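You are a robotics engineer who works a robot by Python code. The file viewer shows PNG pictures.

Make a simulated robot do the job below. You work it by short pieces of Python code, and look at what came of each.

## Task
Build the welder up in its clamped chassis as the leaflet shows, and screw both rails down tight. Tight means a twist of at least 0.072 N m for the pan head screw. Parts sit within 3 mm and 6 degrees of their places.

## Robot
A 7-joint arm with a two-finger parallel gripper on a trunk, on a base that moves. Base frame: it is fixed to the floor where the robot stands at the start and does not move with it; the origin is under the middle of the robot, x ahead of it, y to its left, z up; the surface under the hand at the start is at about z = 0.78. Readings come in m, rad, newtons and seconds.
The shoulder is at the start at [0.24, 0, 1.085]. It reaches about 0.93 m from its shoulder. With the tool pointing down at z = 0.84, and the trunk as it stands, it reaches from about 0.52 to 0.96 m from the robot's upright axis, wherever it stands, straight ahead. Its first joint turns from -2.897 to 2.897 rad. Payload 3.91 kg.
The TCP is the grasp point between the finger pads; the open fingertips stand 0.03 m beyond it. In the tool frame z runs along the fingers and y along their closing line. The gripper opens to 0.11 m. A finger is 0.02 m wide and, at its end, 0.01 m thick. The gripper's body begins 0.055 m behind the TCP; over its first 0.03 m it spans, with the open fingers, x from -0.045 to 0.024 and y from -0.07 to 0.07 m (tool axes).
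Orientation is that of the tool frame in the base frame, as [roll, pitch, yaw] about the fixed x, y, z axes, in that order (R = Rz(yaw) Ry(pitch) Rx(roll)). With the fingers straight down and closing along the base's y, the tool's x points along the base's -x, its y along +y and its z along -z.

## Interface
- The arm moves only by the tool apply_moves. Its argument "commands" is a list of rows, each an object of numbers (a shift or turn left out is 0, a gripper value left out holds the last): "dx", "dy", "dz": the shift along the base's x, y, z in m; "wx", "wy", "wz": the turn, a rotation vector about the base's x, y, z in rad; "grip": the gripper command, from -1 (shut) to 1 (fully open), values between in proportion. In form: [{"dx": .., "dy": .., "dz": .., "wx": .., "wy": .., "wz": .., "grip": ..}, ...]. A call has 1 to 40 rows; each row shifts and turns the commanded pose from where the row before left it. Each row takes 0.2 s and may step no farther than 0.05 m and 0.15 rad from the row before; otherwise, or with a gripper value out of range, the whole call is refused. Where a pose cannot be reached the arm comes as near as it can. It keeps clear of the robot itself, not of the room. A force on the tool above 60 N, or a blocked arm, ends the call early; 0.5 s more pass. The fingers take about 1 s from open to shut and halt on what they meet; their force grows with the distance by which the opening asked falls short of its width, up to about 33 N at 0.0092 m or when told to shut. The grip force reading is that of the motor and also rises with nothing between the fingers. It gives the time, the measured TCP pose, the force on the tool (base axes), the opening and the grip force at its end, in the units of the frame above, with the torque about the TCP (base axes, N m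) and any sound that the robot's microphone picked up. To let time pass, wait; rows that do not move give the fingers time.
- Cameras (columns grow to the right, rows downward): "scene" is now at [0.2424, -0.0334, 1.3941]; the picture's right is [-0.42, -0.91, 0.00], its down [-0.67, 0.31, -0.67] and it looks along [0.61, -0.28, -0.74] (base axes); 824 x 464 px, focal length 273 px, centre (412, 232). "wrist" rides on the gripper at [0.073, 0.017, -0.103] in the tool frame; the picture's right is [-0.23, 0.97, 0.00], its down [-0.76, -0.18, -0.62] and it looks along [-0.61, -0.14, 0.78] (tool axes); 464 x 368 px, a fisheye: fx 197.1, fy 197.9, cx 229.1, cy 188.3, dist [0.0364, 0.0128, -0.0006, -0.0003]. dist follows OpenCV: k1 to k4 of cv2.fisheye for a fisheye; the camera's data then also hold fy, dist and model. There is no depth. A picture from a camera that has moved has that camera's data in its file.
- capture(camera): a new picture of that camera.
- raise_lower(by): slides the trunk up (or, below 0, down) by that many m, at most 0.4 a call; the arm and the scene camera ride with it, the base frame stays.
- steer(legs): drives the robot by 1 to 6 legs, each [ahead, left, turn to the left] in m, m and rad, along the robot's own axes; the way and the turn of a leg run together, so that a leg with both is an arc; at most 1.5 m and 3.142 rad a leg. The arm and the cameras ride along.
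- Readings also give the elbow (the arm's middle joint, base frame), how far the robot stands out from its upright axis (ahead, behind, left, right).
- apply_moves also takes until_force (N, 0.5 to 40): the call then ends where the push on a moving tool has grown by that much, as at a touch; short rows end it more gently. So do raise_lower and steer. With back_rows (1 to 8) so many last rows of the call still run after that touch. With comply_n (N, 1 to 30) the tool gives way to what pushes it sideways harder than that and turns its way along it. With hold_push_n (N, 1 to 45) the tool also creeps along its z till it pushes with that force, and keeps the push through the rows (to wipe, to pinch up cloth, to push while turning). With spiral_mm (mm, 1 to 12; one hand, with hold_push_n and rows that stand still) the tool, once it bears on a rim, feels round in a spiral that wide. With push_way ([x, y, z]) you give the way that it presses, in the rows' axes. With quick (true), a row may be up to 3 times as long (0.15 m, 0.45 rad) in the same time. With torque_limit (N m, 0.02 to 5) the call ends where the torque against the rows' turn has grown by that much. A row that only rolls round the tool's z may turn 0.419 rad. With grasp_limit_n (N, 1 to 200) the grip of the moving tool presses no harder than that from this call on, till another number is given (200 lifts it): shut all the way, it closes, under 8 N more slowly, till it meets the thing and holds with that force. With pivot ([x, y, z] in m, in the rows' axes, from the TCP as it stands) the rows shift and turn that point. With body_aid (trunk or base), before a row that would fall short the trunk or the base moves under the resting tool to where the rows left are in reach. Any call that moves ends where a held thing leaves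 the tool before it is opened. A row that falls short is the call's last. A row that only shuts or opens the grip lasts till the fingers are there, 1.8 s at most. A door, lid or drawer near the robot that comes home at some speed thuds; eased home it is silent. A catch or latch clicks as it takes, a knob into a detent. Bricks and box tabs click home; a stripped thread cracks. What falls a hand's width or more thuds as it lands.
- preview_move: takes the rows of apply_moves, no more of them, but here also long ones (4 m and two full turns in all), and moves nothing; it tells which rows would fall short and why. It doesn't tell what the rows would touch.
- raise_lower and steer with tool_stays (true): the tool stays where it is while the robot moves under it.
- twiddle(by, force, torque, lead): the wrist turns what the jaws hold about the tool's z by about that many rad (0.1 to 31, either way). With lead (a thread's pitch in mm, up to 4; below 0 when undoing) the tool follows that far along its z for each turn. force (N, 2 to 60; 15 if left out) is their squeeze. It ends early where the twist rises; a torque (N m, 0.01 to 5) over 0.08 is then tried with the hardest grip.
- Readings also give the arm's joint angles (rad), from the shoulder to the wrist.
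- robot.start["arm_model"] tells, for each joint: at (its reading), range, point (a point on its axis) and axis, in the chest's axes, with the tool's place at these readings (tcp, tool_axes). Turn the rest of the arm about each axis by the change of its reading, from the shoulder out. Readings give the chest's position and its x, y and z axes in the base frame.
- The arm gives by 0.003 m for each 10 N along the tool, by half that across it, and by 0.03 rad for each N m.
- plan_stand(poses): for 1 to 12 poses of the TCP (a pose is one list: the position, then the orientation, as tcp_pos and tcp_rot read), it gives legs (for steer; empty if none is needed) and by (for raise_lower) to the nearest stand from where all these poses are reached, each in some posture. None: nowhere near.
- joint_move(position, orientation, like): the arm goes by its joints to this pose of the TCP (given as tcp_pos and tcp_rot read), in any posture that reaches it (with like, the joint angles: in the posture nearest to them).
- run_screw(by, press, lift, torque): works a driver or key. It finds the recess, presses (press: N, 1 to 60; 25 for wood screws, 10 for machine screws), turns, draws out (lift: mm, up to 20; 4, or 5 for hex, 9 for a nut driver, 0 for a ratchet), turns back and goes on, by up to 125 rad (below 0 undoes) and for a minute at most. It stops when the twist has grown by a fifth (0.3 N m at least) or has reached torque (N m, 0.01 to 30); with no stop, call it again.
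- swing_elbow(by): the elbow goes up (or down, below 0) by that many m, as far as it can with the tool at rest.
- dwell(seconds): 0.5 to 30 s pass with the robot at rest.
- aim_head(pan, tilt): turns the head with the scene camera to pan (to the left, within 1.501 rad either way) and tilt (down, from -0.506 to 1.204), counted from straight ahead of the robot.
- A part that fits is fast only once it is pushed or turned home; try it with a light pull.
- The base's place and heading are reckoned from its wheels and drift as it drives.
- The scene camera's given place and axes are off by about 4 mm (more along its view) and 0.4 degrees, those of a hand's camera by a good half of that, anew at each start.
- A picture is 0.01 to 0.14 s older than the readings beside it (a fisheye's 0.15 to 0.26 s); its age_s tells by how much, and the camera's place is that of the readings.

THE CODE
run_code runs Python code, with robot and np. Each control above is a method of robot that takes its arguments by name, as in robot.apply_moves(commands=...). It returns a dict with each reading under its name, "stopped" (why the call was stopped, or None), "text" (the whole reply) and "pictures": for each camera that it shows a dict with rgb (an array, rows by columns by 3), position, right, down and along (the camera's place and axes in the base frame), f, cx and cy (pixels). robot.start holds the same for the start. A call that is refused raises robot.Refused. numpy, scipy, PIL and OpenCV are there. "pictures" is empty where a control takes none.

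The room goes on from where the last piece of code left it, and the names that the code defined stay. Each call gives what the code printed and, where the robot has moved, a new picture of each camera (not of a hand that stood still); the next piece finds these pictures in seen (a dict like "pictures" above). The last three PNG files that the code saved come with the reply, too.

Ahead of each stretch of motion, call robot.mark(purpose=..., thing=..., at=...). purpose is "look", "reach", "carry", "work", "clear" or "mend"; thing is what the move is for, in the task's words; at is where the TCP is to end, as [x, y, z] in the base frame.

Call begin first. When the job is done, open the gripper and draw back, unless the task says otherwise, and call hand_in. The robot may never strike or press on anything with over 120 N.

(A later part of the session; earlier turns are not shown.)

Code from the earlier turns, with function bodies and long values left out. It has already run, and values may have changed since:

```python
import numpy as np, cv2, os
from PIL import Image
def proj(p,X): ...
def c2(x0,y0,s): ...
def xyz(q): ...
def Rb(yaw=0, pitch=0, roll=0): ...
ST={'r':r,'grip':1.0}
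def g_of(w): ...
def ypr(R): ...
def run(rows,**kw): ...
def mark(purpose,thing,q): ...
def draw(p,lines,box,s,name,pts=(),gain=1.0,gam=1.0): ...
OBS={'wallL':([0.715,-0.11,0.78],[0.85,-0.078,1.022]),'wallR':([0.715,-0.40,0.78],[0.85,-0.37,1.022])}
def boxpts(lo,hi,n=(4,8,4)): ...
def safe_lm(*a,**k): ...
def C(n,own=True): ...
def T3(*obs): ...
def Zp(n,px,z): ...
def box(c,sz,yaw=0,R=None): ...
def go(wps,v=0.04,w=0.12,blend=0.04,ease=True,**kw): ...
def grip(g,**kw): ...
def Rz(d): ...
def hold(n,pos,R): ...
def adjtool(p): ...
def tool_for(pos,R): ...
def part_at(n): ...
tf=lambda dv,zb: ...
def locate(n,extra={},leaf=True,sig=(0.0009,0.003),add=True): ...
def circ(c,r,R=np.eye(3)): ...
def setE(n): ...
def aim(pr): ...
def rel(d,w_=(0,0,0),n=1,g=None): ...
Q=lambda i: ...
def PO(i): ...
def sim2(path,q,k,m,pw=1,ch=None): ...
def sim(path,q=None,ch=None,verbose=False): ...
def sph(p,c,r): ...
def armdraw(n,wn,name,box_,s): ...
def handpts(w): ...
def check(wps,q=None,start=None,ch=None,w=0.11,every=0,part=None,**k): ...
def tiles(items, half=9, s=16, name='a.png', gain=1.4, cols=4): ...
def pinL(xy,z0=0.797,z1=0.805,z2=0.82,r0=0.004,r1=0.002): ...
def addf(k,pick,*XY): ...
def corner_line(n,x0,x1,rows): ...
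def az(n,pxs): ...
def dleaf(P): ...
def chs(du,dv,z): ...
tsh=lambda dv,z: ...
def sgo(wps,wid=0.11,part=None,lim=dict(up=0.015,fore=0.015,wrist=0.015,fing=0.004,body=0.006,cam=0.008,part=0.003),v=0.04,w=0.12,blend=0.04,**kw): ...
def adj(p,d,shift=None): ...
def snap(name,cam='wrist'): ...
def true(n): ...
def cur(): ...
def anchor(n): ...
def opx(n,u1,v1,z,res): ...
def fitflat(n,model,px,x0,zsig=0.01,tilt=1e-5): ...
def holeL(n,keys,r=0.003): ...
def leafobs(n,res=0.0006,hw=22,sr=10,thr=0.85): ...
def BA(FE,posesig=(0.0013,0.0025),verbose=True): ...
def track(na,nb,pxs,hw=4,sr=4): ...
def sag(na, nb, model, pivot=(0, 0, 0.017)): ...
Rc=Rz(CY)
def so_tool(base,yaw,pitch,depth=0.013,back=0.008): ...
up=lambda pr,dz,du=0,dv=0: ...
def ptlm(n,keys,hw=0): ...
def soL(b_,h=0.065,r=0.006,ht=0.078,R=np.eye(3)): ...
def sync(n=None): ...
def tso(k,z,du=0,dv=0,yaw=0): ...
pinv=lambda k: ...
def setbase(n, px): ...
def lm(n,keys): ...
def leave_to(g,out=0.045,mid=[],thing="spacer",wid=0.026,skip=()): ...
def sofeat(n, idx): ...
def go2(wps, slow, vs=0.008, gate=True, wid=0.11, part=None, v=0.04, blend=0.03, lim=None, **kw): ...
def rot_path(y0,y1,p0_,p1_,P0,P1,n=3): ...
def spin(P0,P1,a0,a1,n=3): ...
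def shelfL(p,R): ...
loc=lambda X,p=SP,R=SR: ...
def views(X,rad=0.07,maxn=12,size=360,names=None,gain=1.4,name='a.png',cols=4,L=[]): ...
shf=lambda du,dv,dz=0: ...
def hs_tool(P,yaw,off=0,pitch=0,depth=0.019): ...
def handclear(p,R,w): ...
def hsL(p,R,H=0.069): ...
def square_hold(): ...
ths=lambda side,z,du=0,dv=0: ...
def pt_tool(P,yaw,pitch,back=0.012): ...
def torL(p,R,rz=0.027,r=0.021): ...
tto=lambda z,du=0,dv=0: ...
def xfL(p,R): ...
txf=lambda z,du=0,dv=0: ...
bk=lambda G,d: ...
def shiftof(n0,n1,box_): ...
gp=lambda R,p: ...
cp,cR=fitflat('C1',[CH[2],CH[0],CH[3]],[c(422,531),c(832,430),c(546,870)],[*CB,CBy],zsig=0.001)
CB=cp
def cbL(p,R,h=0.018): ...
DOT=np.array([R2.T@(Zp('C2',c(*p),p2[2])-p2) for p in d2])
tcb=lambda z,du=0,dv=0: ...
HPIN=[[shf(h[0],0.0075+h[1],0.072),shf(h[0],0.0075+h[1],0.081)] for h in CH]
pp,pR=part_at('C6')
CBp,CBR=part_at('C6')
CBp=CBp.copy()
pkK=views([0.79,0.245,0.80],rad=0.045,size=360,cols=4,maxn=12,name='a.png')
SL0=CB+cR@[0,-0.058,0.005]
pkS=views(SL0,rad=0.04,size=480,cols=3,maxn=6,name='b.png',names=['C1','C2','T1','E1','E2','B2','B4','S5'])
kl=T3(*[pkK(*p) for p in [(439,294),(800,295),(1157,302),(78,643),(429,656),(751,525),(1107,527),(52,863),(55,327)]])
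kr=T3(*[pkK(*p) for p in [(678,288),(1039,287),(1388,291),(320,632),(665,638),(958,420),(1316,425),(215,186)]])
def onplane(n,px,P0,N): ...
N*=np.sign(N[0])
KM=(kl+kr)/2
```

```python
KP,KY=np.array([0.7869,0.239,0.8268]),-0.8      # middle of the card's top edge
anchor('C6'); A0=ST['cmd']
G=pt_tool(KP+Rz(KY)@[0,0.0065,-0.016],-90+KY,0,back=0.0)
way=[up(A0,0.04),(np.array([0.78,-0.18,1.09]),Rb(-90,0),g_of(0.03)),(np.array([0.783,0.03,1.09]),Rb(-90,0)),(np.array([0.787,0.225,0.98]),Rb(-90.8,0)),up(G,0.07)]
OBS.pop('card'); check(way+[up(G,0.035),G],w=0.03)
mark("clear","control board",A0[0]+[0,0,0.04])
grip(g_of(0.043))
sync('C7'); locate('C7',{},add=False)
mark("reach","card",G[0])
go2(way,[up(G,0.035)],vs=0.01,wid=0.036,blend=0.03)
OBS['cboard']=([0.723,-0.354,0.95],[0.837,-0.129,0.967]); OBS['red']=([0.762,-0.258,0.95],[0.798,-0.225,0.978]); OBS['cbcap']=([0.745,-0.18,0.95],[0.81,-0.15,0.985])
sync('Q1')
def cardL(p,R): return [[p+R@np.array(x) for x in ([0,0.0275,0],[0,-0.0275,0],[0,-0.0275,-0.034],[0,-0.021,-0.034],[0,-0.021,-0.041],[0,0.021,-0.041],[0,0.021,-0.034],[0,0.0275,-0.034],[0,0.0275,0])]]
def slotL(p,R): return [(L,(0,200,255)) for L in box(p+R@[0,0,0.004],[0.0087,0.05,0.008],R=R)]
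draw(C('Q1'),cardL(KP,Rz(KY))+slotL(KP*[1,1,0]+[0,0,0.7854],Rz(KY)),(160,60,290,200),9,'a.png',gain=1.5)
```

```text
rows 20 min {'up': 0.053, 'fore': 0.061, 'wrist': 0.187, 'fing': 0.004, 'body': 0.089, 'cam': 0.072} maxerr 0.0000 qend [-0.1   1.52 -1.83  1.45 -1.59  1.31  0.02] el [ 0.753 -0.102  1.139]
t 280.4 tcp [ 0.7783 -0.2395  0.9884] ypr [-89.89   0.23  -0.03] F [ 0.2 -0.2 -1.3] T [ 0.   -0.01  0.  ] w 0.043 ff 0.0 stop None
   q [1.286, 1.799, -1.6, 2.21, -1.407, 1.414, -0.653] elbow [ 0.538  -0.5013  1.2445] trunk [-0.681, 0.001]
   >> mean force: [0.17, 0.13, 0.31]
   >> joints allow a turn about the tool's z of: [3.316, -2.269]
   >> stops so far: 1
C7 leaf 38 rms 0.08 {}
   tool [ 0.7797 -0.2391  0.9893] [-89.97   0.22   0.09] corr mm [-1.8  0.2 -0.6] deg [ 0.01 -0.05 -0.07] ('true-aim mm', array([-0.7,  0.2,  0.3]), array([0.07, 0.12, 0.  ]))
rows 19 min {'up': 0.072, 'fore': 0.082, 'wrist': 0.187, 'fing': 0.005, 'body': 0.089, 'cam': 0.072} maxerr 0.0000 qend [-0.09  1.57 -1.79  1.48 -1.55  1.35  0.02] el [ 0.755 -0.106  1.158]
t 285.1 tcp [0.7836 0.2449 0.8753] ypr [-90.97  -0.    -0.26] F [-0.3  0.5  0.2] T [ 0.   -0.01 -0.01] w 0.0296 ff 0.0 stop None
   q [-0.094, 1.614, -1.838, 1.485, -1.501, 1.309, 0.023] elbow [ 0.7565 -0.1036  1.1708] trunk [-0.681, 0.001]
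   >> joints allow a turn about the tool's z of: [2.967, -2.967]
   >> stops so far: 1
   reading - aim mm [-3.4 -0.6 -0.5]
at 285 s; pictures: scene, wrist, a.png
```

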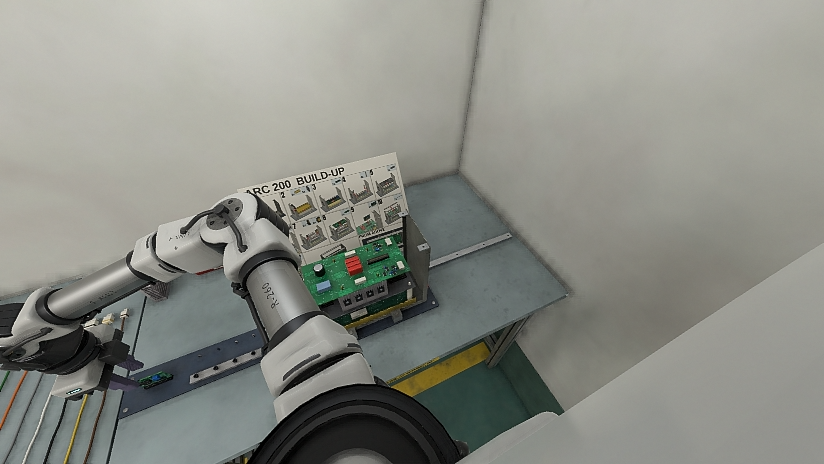

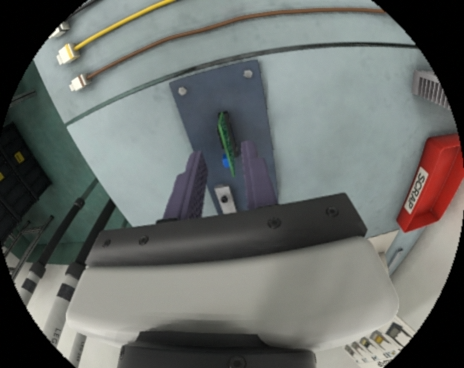

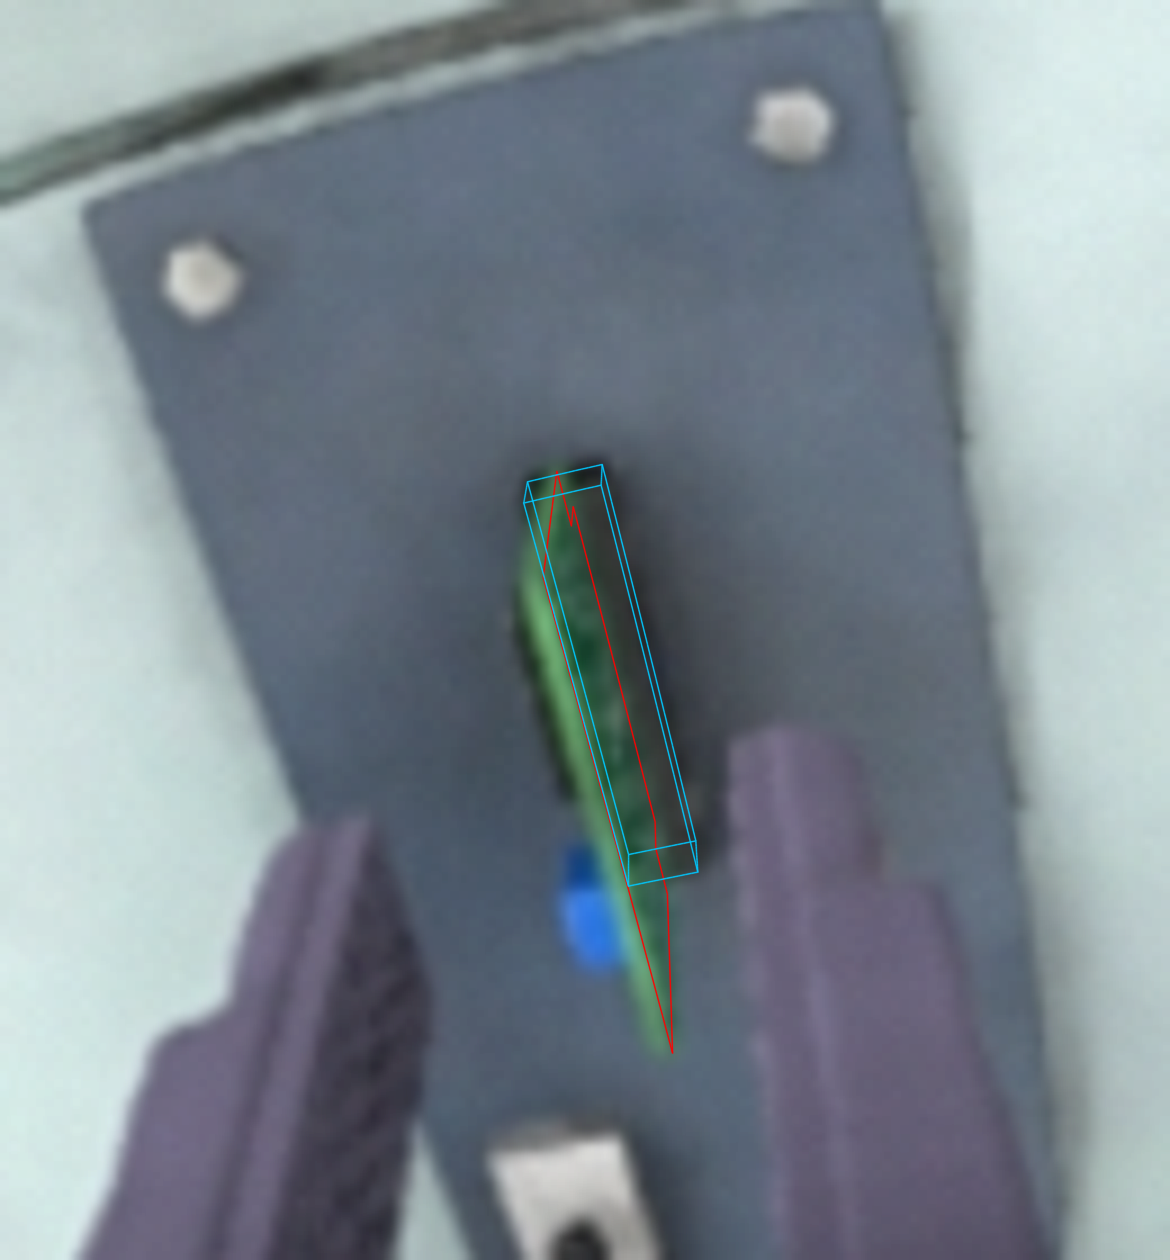

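```python
c=c2(160,60,9)
kp,kR=fitflat('Q1',[[0,0.0275,0],[0,-0.0275,0],[0,0.0275,-0.034]],[c(531,572),c(663,1052),c(552,470)],[*KP,KY],zsig=0.001)
print('blue',[np.round(kR.T@(Zp('Q1',c(*p),kp[2]-0.003)-kp),4).tolist() for p in ((562,893),(590,972))])
KP=kp; KY=np.degrees(np.arctan2(kR[1,0],kR[0,0]))
G=pt_tool(KP+kR@[-0.0004,0.0065,-0.016],-90+KY,0,back=0.0); anchor('Q1')
sgo([up(G,0.02),G],wid=0.03,v=0.008,blend=0.003)
sync('Q2')
tp,tR=true('Q2')
draw(C('Q2'),cardL(KP,kR)+slotL(KP*[1,1,0]+[0,0,0.7854],kR)+[([tp+tR@[0.03,0,0.014],tp+tR@[-0.04,0,0.014]],(255,255,0))],(170,90,280,215),10,'a.png',gain=1.5)
```

```text
Q1 pose [0.7861 0.2396 0.827 ] yaw -1.01 tilt [-0. -0.] res [ 0.3   0.21 -0.01 -0.07 -0.34 -0.19]
blue [[-0.0063, -0.0077, -0.003], [-0.0058, -0.0178, -0.003]]
rows 6 min {'up': 0.067, 'fore': 0.076, 'wrist': 0.205, 'fing': 0.026, 'body': 0.093, 'cam': 0.149} maxerr 0.0001 qend [-0.11  1.56 -1.88  1.46 -1.54  1.26  0.02] el [ 0.753 -0.098  1.153]
t 286.7 tcp [0.7846 0.2459 0.8414] ypr [-90.97  -0.    -0.26] F [-0.4 -0.5  0.2] T [-0.01 -0.    0.03] w 0.0296 ff 0.1 stop None
   q [-0.113, 1.564, -1.876, 1.449, -1.538, 1.267, 0.016] elbow [ 0.7524 -0.0978  1.1543] trunk [-0.681, 0.001]
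   >> joints allow a turn about the tool's z of: [2.967, -2.967]
   >> stops so far: 1
   reading - aim mm [-1.2 -0.2  0.4] deg [0.   0.26 0.04]
at 287 s; pictures: scene, wrist, a.png
```

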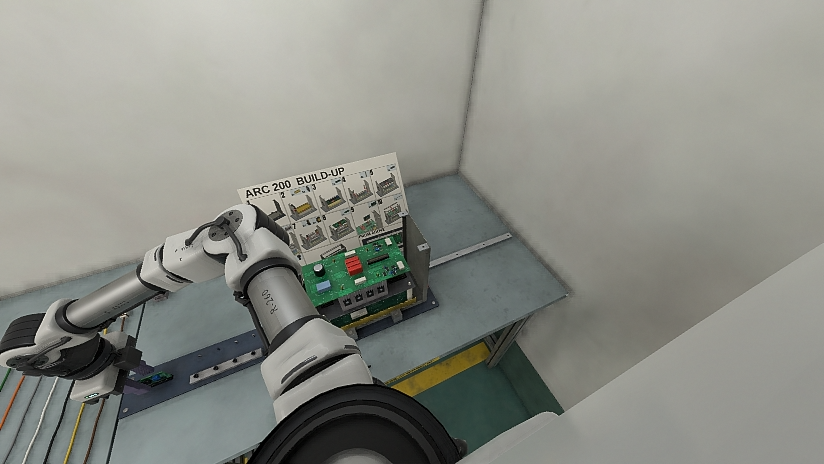

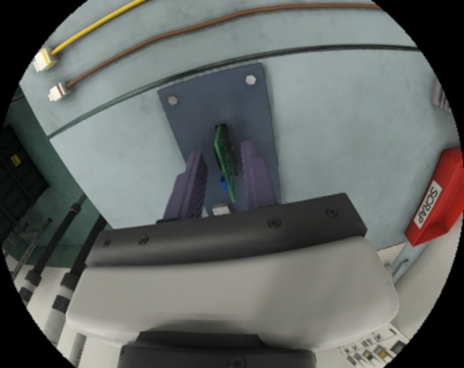

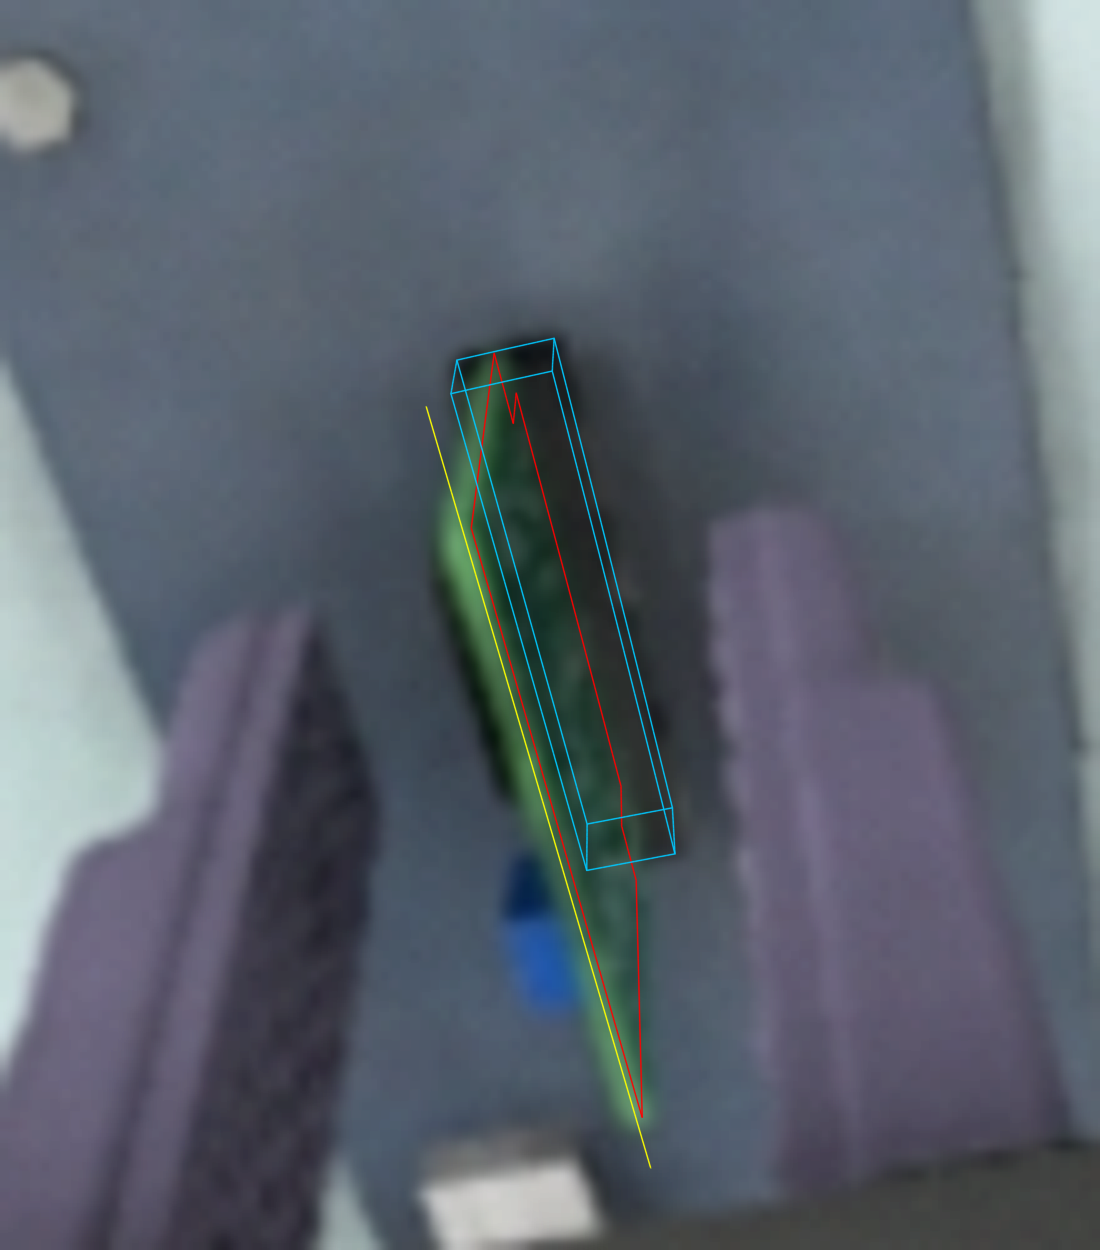

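```python
c=c2(170,90,10)
kp,kR=fitflat('Q2',[[0,0.0275,0],[0,-0.0275,0],[0,0.0275,-0.034]],[c(454,525),c(634,1130),c(492,355)],[*KP,KY],zsig=0.001)
anchor('Q2'); A0=ST['cmd']
grip(-1)
sync('Q3')
mark("carry","card",shf(0,0.0075-0.0485,0.13))
r=go([up(A0,0.022)],v=0.004,ease=False,until_force=15)
sync('Q4'); hold('Q2',kp,kR)
ims=[draw(C(n),cardL(*part_at(n)),(185,105,265,215),9,None,gain=1.6) for n in ('Q3','Q4')]
Image.fromarray(np.hstack(ims)).save('a.png')
```

```text
Q2 pose [0.7856 0.2406 0.829 ] yaw -1.18 tilt [-0. -0.] res [ 0.6   0.46 -0.06 -0.35 -0.67 -0.28]
t 287.4 tcp [0.7847 0.2467 0.8407] ypr [-90.92   0.06  -0.38] F [-2.   0.9  0. ] T [-0.03  0.13  0.02] w 0.0048 ff 33.3 stop None
   q [-0.113, 1.564, -1.876, 1.449, -1.534, 1.267, 0.014] elbow [ 0.7517 -0.0976  1.1533] trunk [-0.681, 0.001]
   >> mean force: [-0.86, 0.23, -0.28]
   >> joints allow a turn about the tool's z of: [2.967, -2.967]
   >> stops so far: 1
t 289.2 tcp [0.7861 0.2459 0.864 ] ypr [-90.86   0.11  -0.09] F [-0.7  0.1 -0.2] T [ 0.01 -0.01 -0.01] w 0.0048 ff 33.0 stop None
   q [-0.101, 1.597, -1.852, 1.47, -1.513, 1.295, 0.019] elbow [ 0.7537 -0.1023  1.1658] trunk [-0.681, 0.001]
   >> joints allow a turn about the tool's z of: [2.967, -2.967]
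   >> stops so far: 1
   reading - aim mm [ 0.4 -0.6  0.8] deg [-0.08 -0.04  0.06]
at 289 s; pictures: scene, wrist, a.png
```

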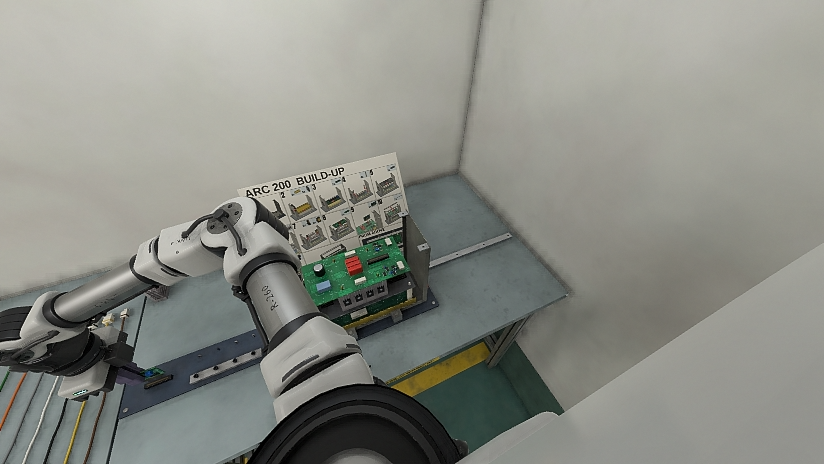

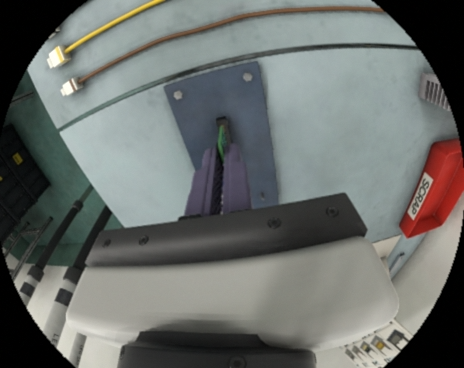

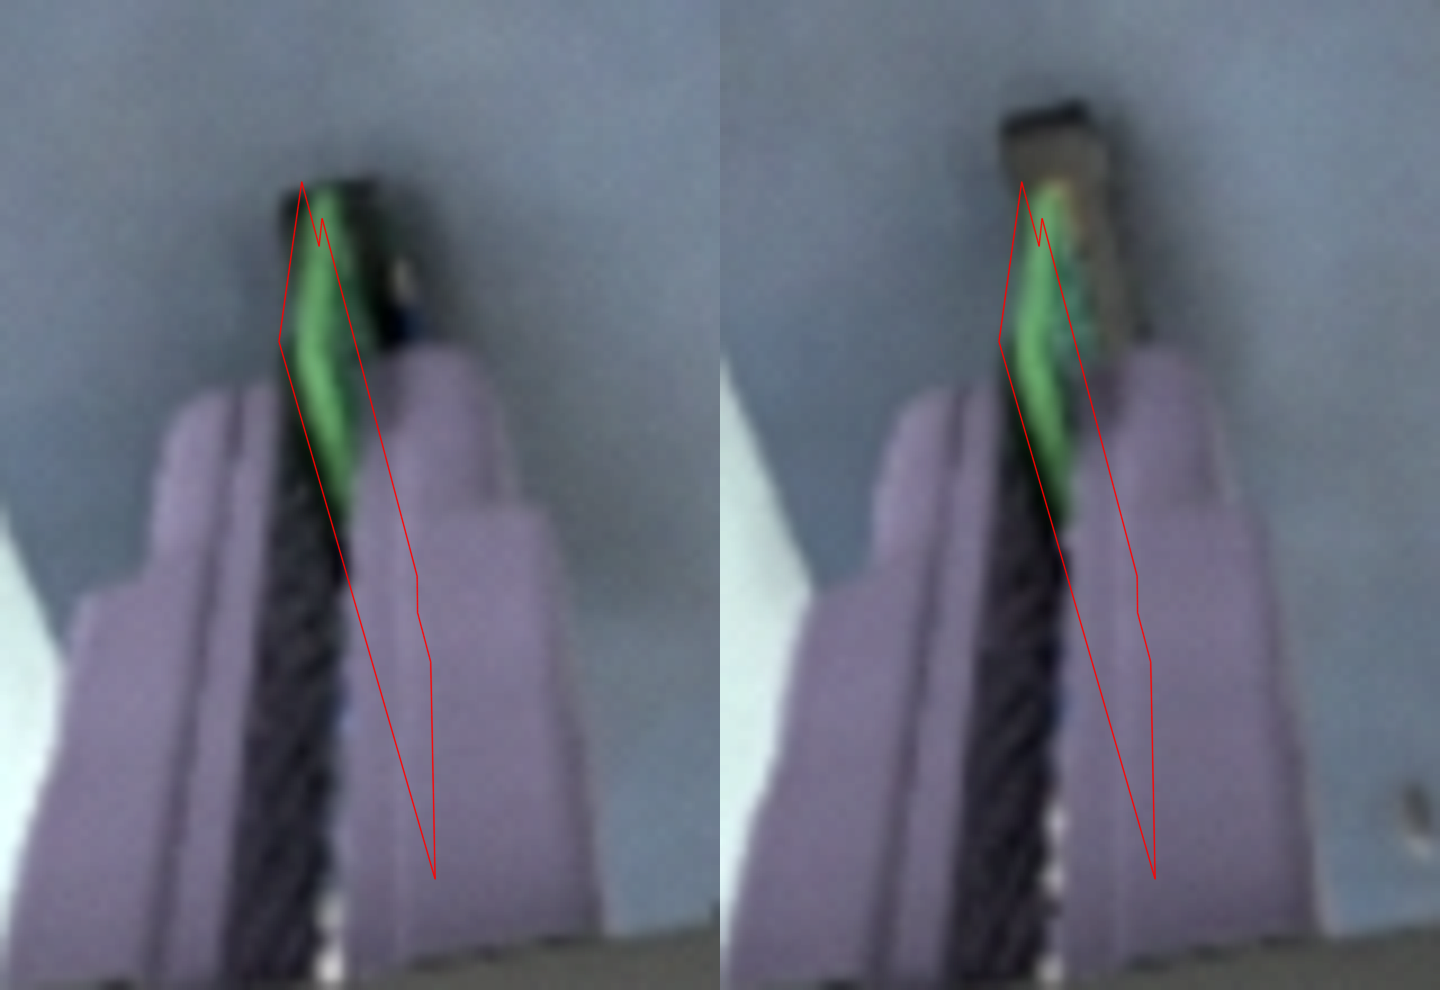

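```python
c=c2(185,105,9)
def yfor(n,loc_,col):
    hp,hR=ST['held']; tp,tR=true(n); f_=lambda y:proj(C(n),xyz(tp+tR@(hp+[0,y,0]+hR@np.array(loc_))))[0]-col
    y=-f_(0)*0.001/(f_(0.001)-f_(0)); return (hp+[0,y,0]+hR@np.array(loc_))[1]
square_hold()
y1,y2=yfor('Q4',[0,0.0275,0],c(313,345)[0]),yfor('Q4',[0,0.0275,-0.034],c(330,188)[0]); print(y1,y2,ST['held'][0])
hp,hR=ST['held']; hp=hp.copy(); hp[1]=(y1+y2)/2; ST['held']=(hp,hR)
SLP=CBp+CBR@[0.0001,-0.055,0]; SLR=CBR; print(SLP)
KPTS=boxpts([-0.007,-0.0275,-0.043],[0.001,0.0275,0],(2,5,4))
tk=lambda dz,du=0,dv=0:tool_for(SLP+[du,dv,0.043+dz],SLR)
way=[tool_for([0.786,0.22,0.98],Rz(-1)),tool_for([0.783,0.05,1.10],Rc),tool_for([0.78,-0.16,1.10],Rc),tk(0.065,dv=0.005),tk(0.04)]
go2(way,[tk(0.02)],vs=0.008,wid=0.005,part=KPTS,blend=0.03,v=0.035)
sync('Q5'); locate('Q5',{},add=False); pp,pR=part_at('Q5'); print(pp,ypr(pR))
draw(C('Q5'),cardL(pp,pR)+slotL(SLP,SLR)+cbL(CBp,CBR,0.02)[:4],(130,20,330,200),7,'a.png',gain=1.4,pts=CBp+DOT@CBR.T)
```

```text
squared by deg [ 0.13  0.   -0.26]
0.002763055184265781 0.002879660225703282 [-0.0059  0.      0.0123]
[ 0.78   -0.2967  0.956 ]
rows 23 min {'up': 0.087, 'fore': 0.097, 'wrist': 0.185, 'fing': 0.032, 'body': 0.071, 'cam': 0.131, 'part': 0.009} maxerr 0.0000 qend [ 1.4   1.68 -1.43  2.16 -1.4   1.62 -0.78] el [ 0.499 -0.521  1.211]
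t 294.6 tcp [ 0.7782 -0.2919  1.0328] ypr [-90.52  -0.11   0.26] F [-0.   0.2 -1.2] T [ 0.03 -0.03  0.  ] w 0.0048 ff 32.7 stop None
   q [1.395, 1.653, -1.414, 2.157, -1.417, 1.651, -0.775] elbow [ 0.501  -0.5235  1.2013] trunk [-0.681, 0.001]
   >> joints allow a turn about the tool's z of: [3.84, -2.094]
   >> stops so far: 1
   reading - aim mm [ 1.  -1.2  1.5]
Q5 leaf 46 rms 0.09 {}
   tool [ 0.7782 -0.2913  1.0326] [-90.53  -0.04   0.37] corr mm [-1.3 -0.4 -0.4] deg [-0.05 -0.12 -0.06] ('true-aim mm', array([ 1. , -0.5,  1.3]), array([ 0.07, -0.25, -0.28]))
[ 0.781  -0.2972  1.0203] [179.4654  -0.3734 179.9235]
at 295 s; pictures: scene, wrist, a.png
```

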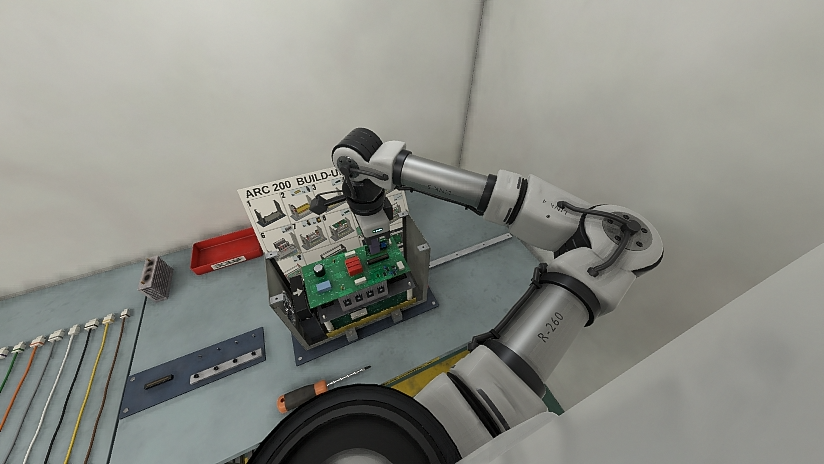

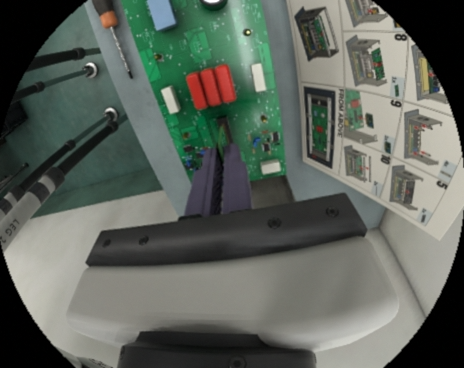

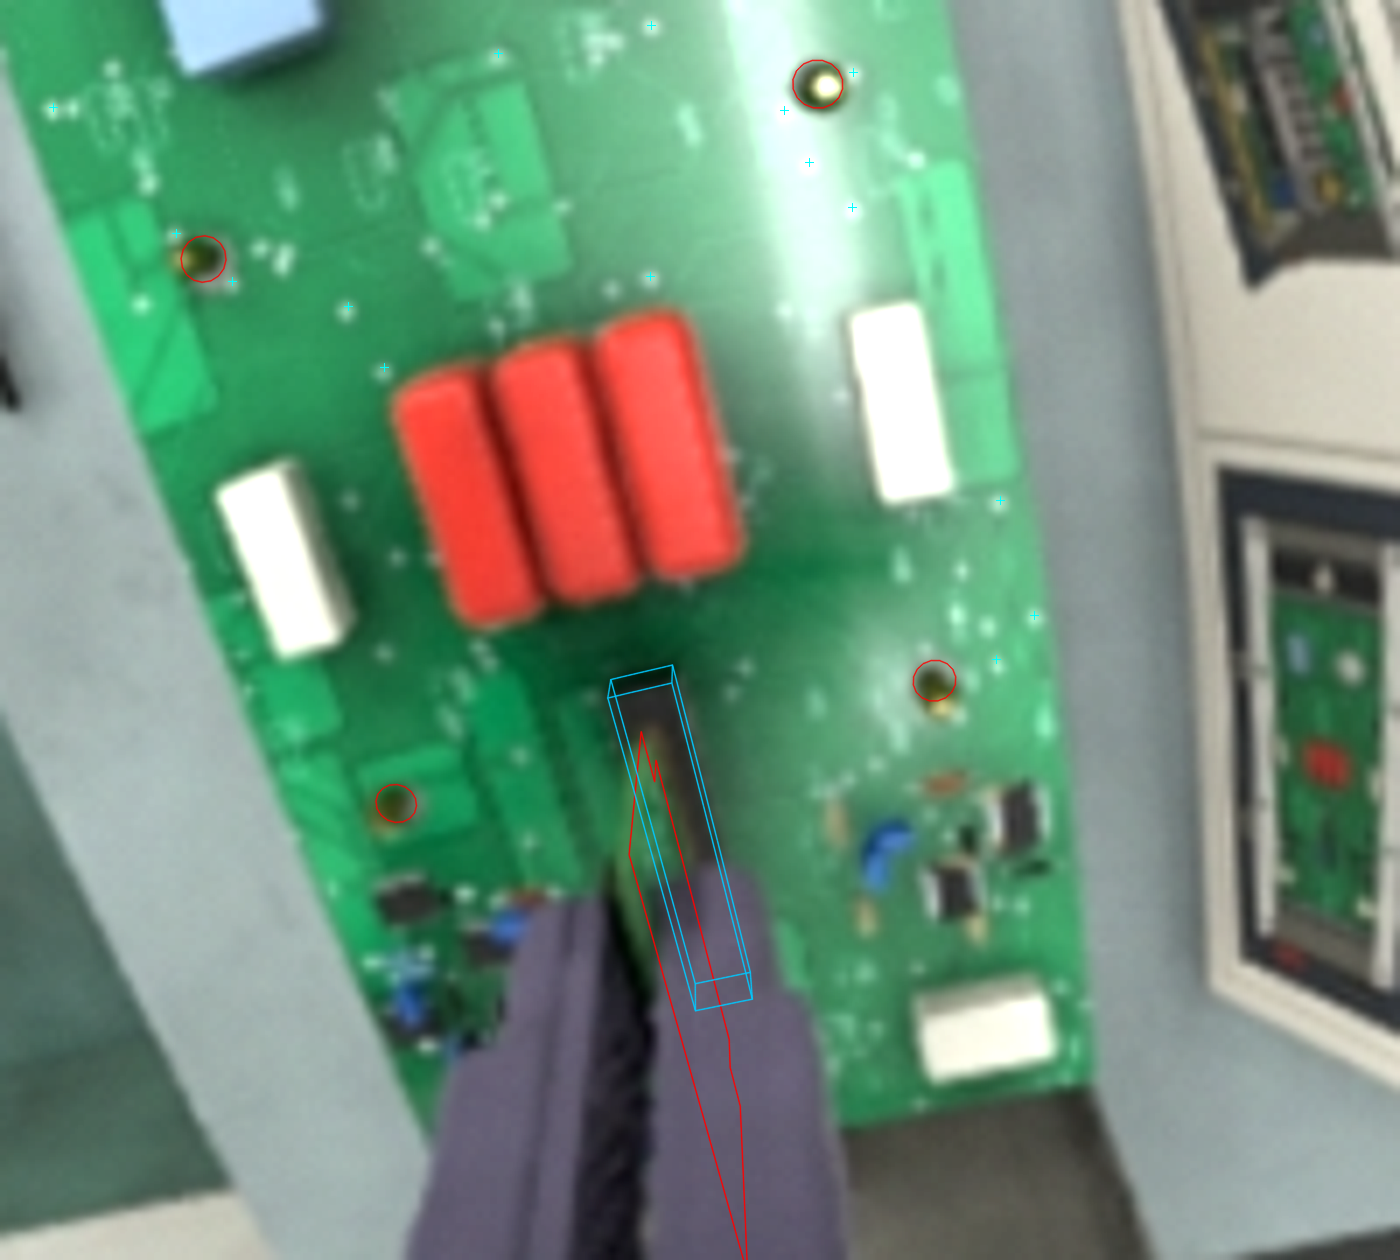

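```python
c=c2(185,105,9)
for n,ps in (('Q3',[(280,198),(378,180)]),('Q4',[(1000-720,120),(1088-720,100)])):
    tp,tR=true(n); P=[tR.T@(Zp(n,c(*p),0.7862)-tp) for p in ps]; print(n,P,(P[0]+P[1])/2)
ims=[draw(C(n),[],(205,110,245,160),18,None,gain=g) for n,g in (('Q3',2.5),('Q5',2.2))]
Image.fromarray(np.hstack(ims)).save('a.png')
```

```text
Q3 [array([ 0.0175, -0.0034,  0.0548]), array([0.0171, 0.0062, 0.0548])] [0.0173 0.0014 0.0548]
Q4 [array([ 0.0184, -0.0045,  0.0771]), array([0.0184, 0.0052, 0.077 ])] [0.0184 0.0003 0.0771]
at 295 s; pictures: a.png
```

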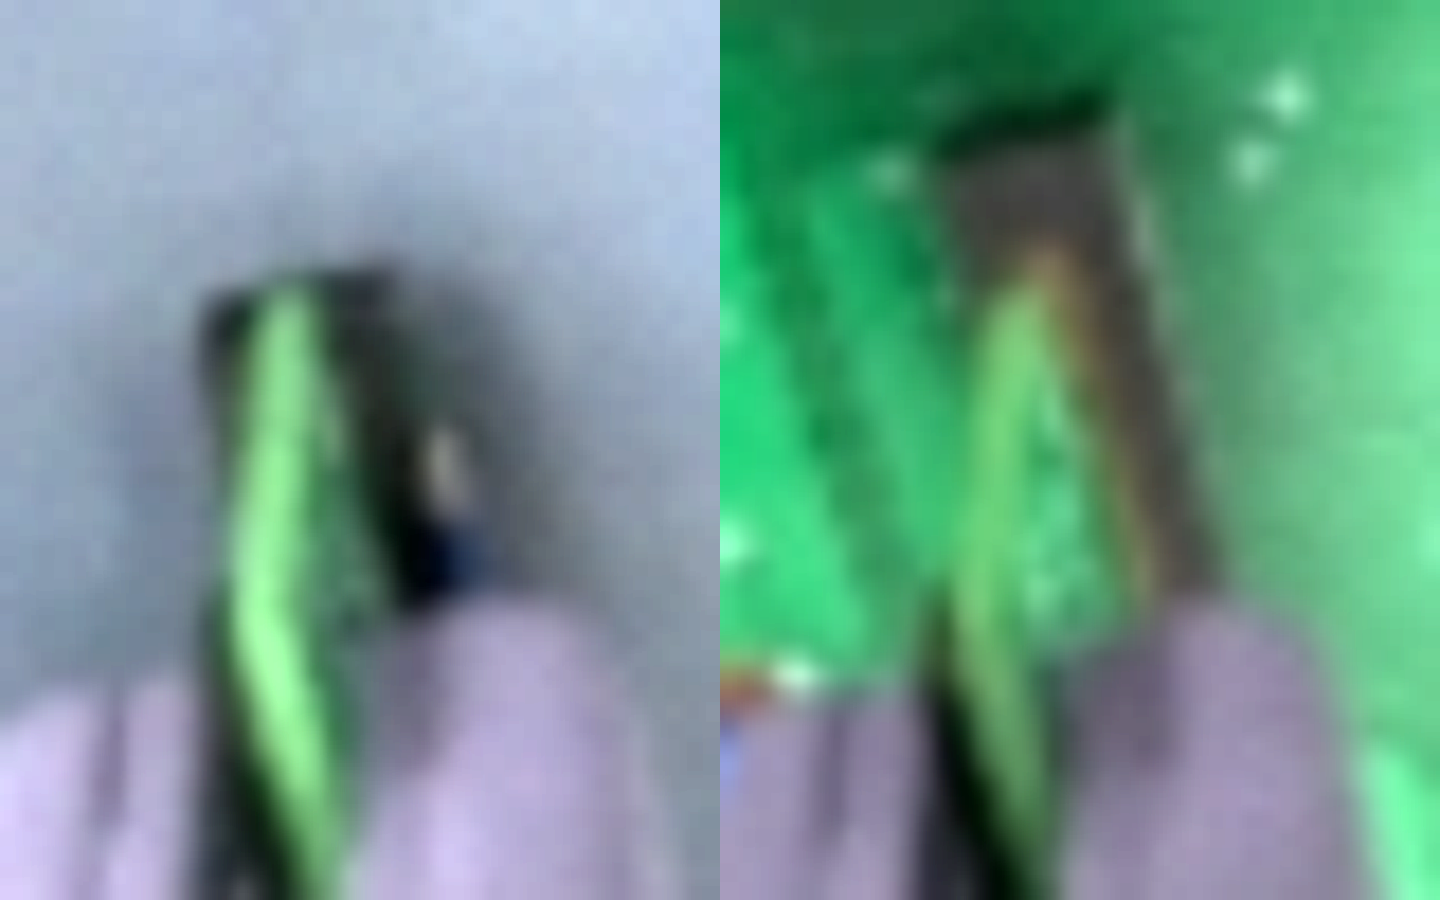

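```python
hp,hR=ST['held']; hp=hp.copy(); hp[1]=0.0022; hp[0]=-0.0067; ST['held']=(hp,hR)
c=c2(205,110,18); tp,tR=true('Q5'); e=(Zp('Q5',c(925-720,138),0.957)+Zp('Q5',c(1108-720,92),0.957))/2; print(e, SLP+SLR@[0,0.025,0])
anchor('Q5'); SLP[0]=e[0]-0.0001
r=go([tk(0.0115),tk(-0.005)],v=0.002,blend=0.0003,ease=False,until_force=6); ST['cmd']=None
sync('Q6'); locate('Q6',{},add=False); pp,pR=part_at('Q6'); print(pp,ypr(pR),'dz',pp[2]-0.043-SLP[2])
draw(C('Q6'),[],(190,100,260,170),14,'a.png',gain=2)
```

```text
[ 0.7799 -0.2717  0.957 ] [ 0.7801 -0.2717  0.956 ]
t 297.2 tcp [ 0.7771 -0.2903  1.0168] ypr [-90.06  -0.11   0.26] F [-0.3  0.7  0.6] T [-0.05  0.01 -0.02] w 0.0048 ff 32.5 stop stopped in row 11: the force on the tool changed by as much as was asked; the commanded pose now lies on the row's line, as far along as the tool got
   q [1.395, 1.637, -1.447, 2.168, -1.449, 1.632, -0.778] elbow [ 0.5024 -0.521   1.1957] trunk [-0.683, 0.0]
   >> joints allow a turn about the tool's z of: [3.84, -2.094]
   >> stops so far: 1
   >> stopped in row 11: the force on the tool changed by as much as was asked; the commanded pose now lies on the row's line, as far along as the tool got
Q6 leaf 46 rms 0.09 {}
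   tool [ 0.7779 -0.2899  1.0176] [-90.03  -0.01   0.37] corr mm [-1.6 -0.4 -0.8] deg [-0.02 -0.05 -0.08] 
[ 0.7801 -0.2966  1.0053] [179.9685  -0.369  179.9615] dz 0.006303576144463863
at 297 s; pictures: scene, wrist, a.png
```

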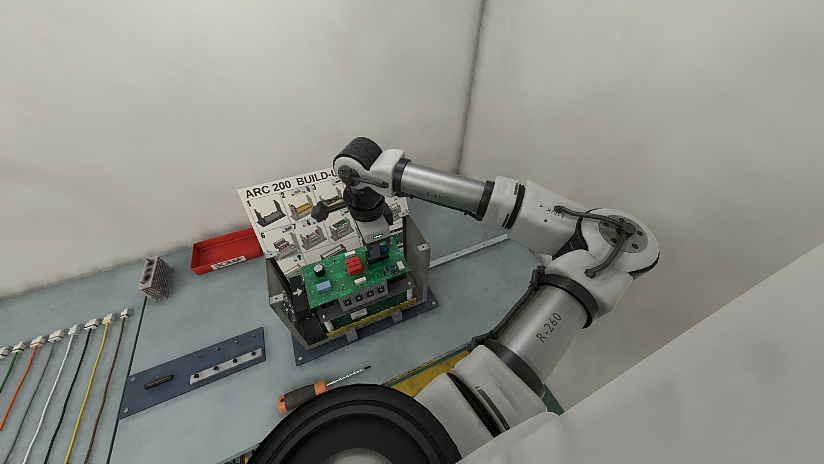

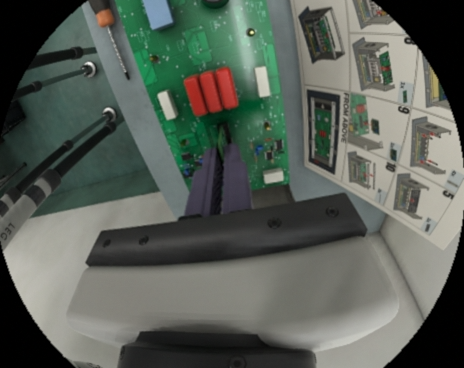

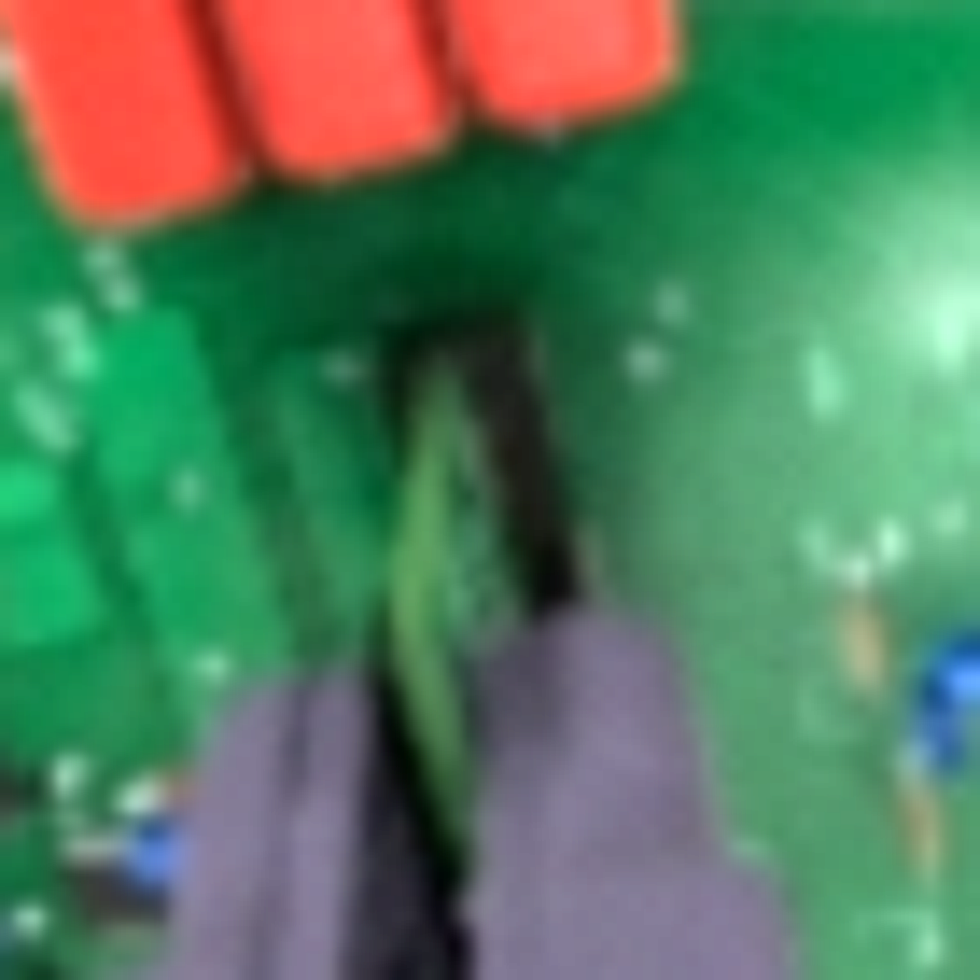

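```python
mark("work","card",tk(0)[0])
r=run(rel([0,0,-0.012],n=8),until_force=16); ST['cmd']=None
sync('Q7'); locate('Q7',{},add=False); pp,pR=part_at('Q7'); print(pp,ypr(pR),'dz',pp[2]-0.043-SLP[2])
draw(C('Q7'),[],(190,100,260,170),14,'a.png',gain=2)
```

```text
t 299.1 tcp [ 0.7777 -0.2889  1.0101] ypr [-90.     0.06   0.61] F [ 0.4  2.3 15.1] T [-0.07 -0.09  0.03] w 0.0048 ff 32.9 stop None
   q [1.396, 1.628, -1.461, 2.173, -1.468, 1.621, -0.777] elbow [ 0.4995 -0.5229  1.1921] trunk [-0.683, 0.0]
   >> joints allow a turn about the tool's z of: [3.84, -2.094]
   >> heard: snap
   >> stops so far: 1
Q7 leaf 44 rms 0.11 {}
   tool [ 0.7776 -0.2894  1.0118] [-90.01   0.12   0.68] corr mm [-2.  -0.4 -0.2] deg [ 0.02 -0.08 -0.18] 
[ 0.7799 -0.2961  0.9996] [ 179.9894   -0.6796 -179.9092] dz 0.0005750456303781348
at 299 s; pictures: scene, wrist, a.png
```

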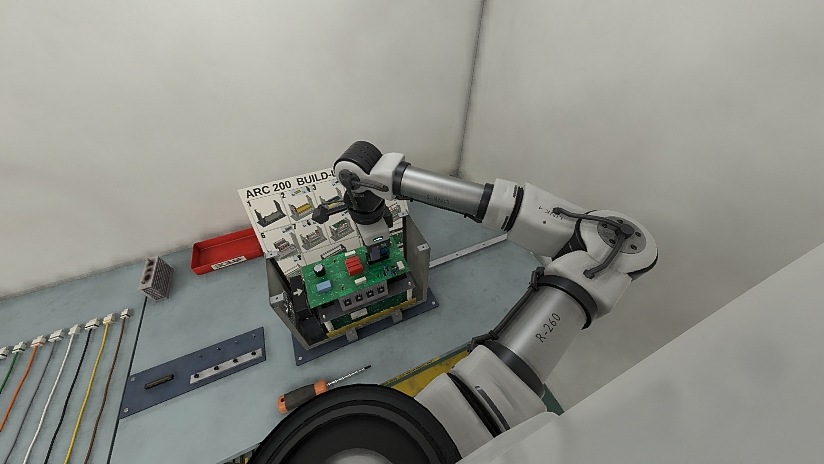

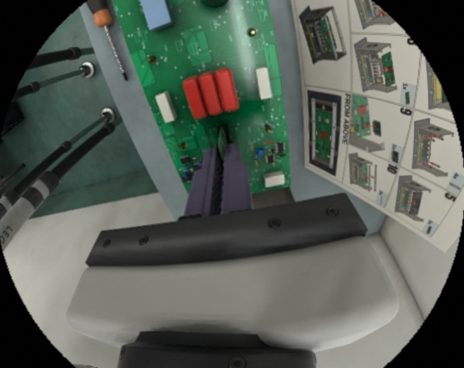

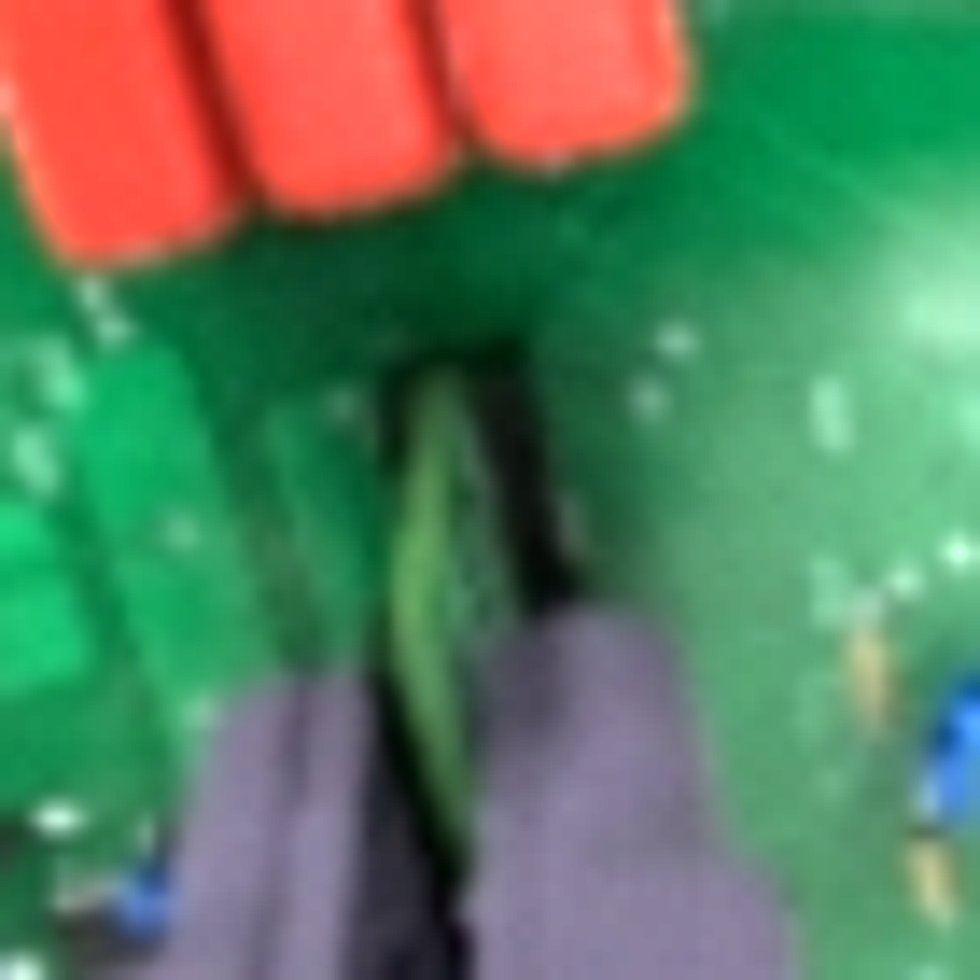

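```python
r=run(rel([0,0,0.0048],n=3)+[dict(),dict()]); ST['cmd']=None
OBS['card']=([0.772,-0.325,0.95],[0.783,-0.268,1.0])
pkR=views([0.826,-0.46,0.783],rad=0.03,size=360,cols=4,maxn=8,name='a.png',names=['T1','T2','T3','E1','E2','B1','B2','B4','S5','C1','H1','H2'])
pkR2=views([1.16,-0.31,0.783],rad=0.22,size=480,cols=3,maxn=9,name='b.png',names=['S0','W0','S1','W1','L1','L2','P1','B1','B2','B3','B4','B5','F1','F2','F3','F6','F7','X3','X4','S4','S5'])
```

```text
t 300.2 tcp [ 0.7779 -0.2889  1.0102] ypr [-89.89   0.06   0.32] F [0.2 1.3 3.3] T [-0.03 -0.05 -0.02] w 0.0048 ff 32.8 stop None
   q [1.395, 1.632, -1.459, 2.171, -1.463, 1.625, -0.775] elbow [ 0.5027 -0.5192  1.1926] trunk [-0.683, 0.0]
   >> mean force: [1.15, 0.15, 2.76]
   >> joints allow a turn about the tool's z of: [3.84, -2.094]
   >> stops so far: 1
at 300 s; pictures: scene, wrist, a.png, b.png
```

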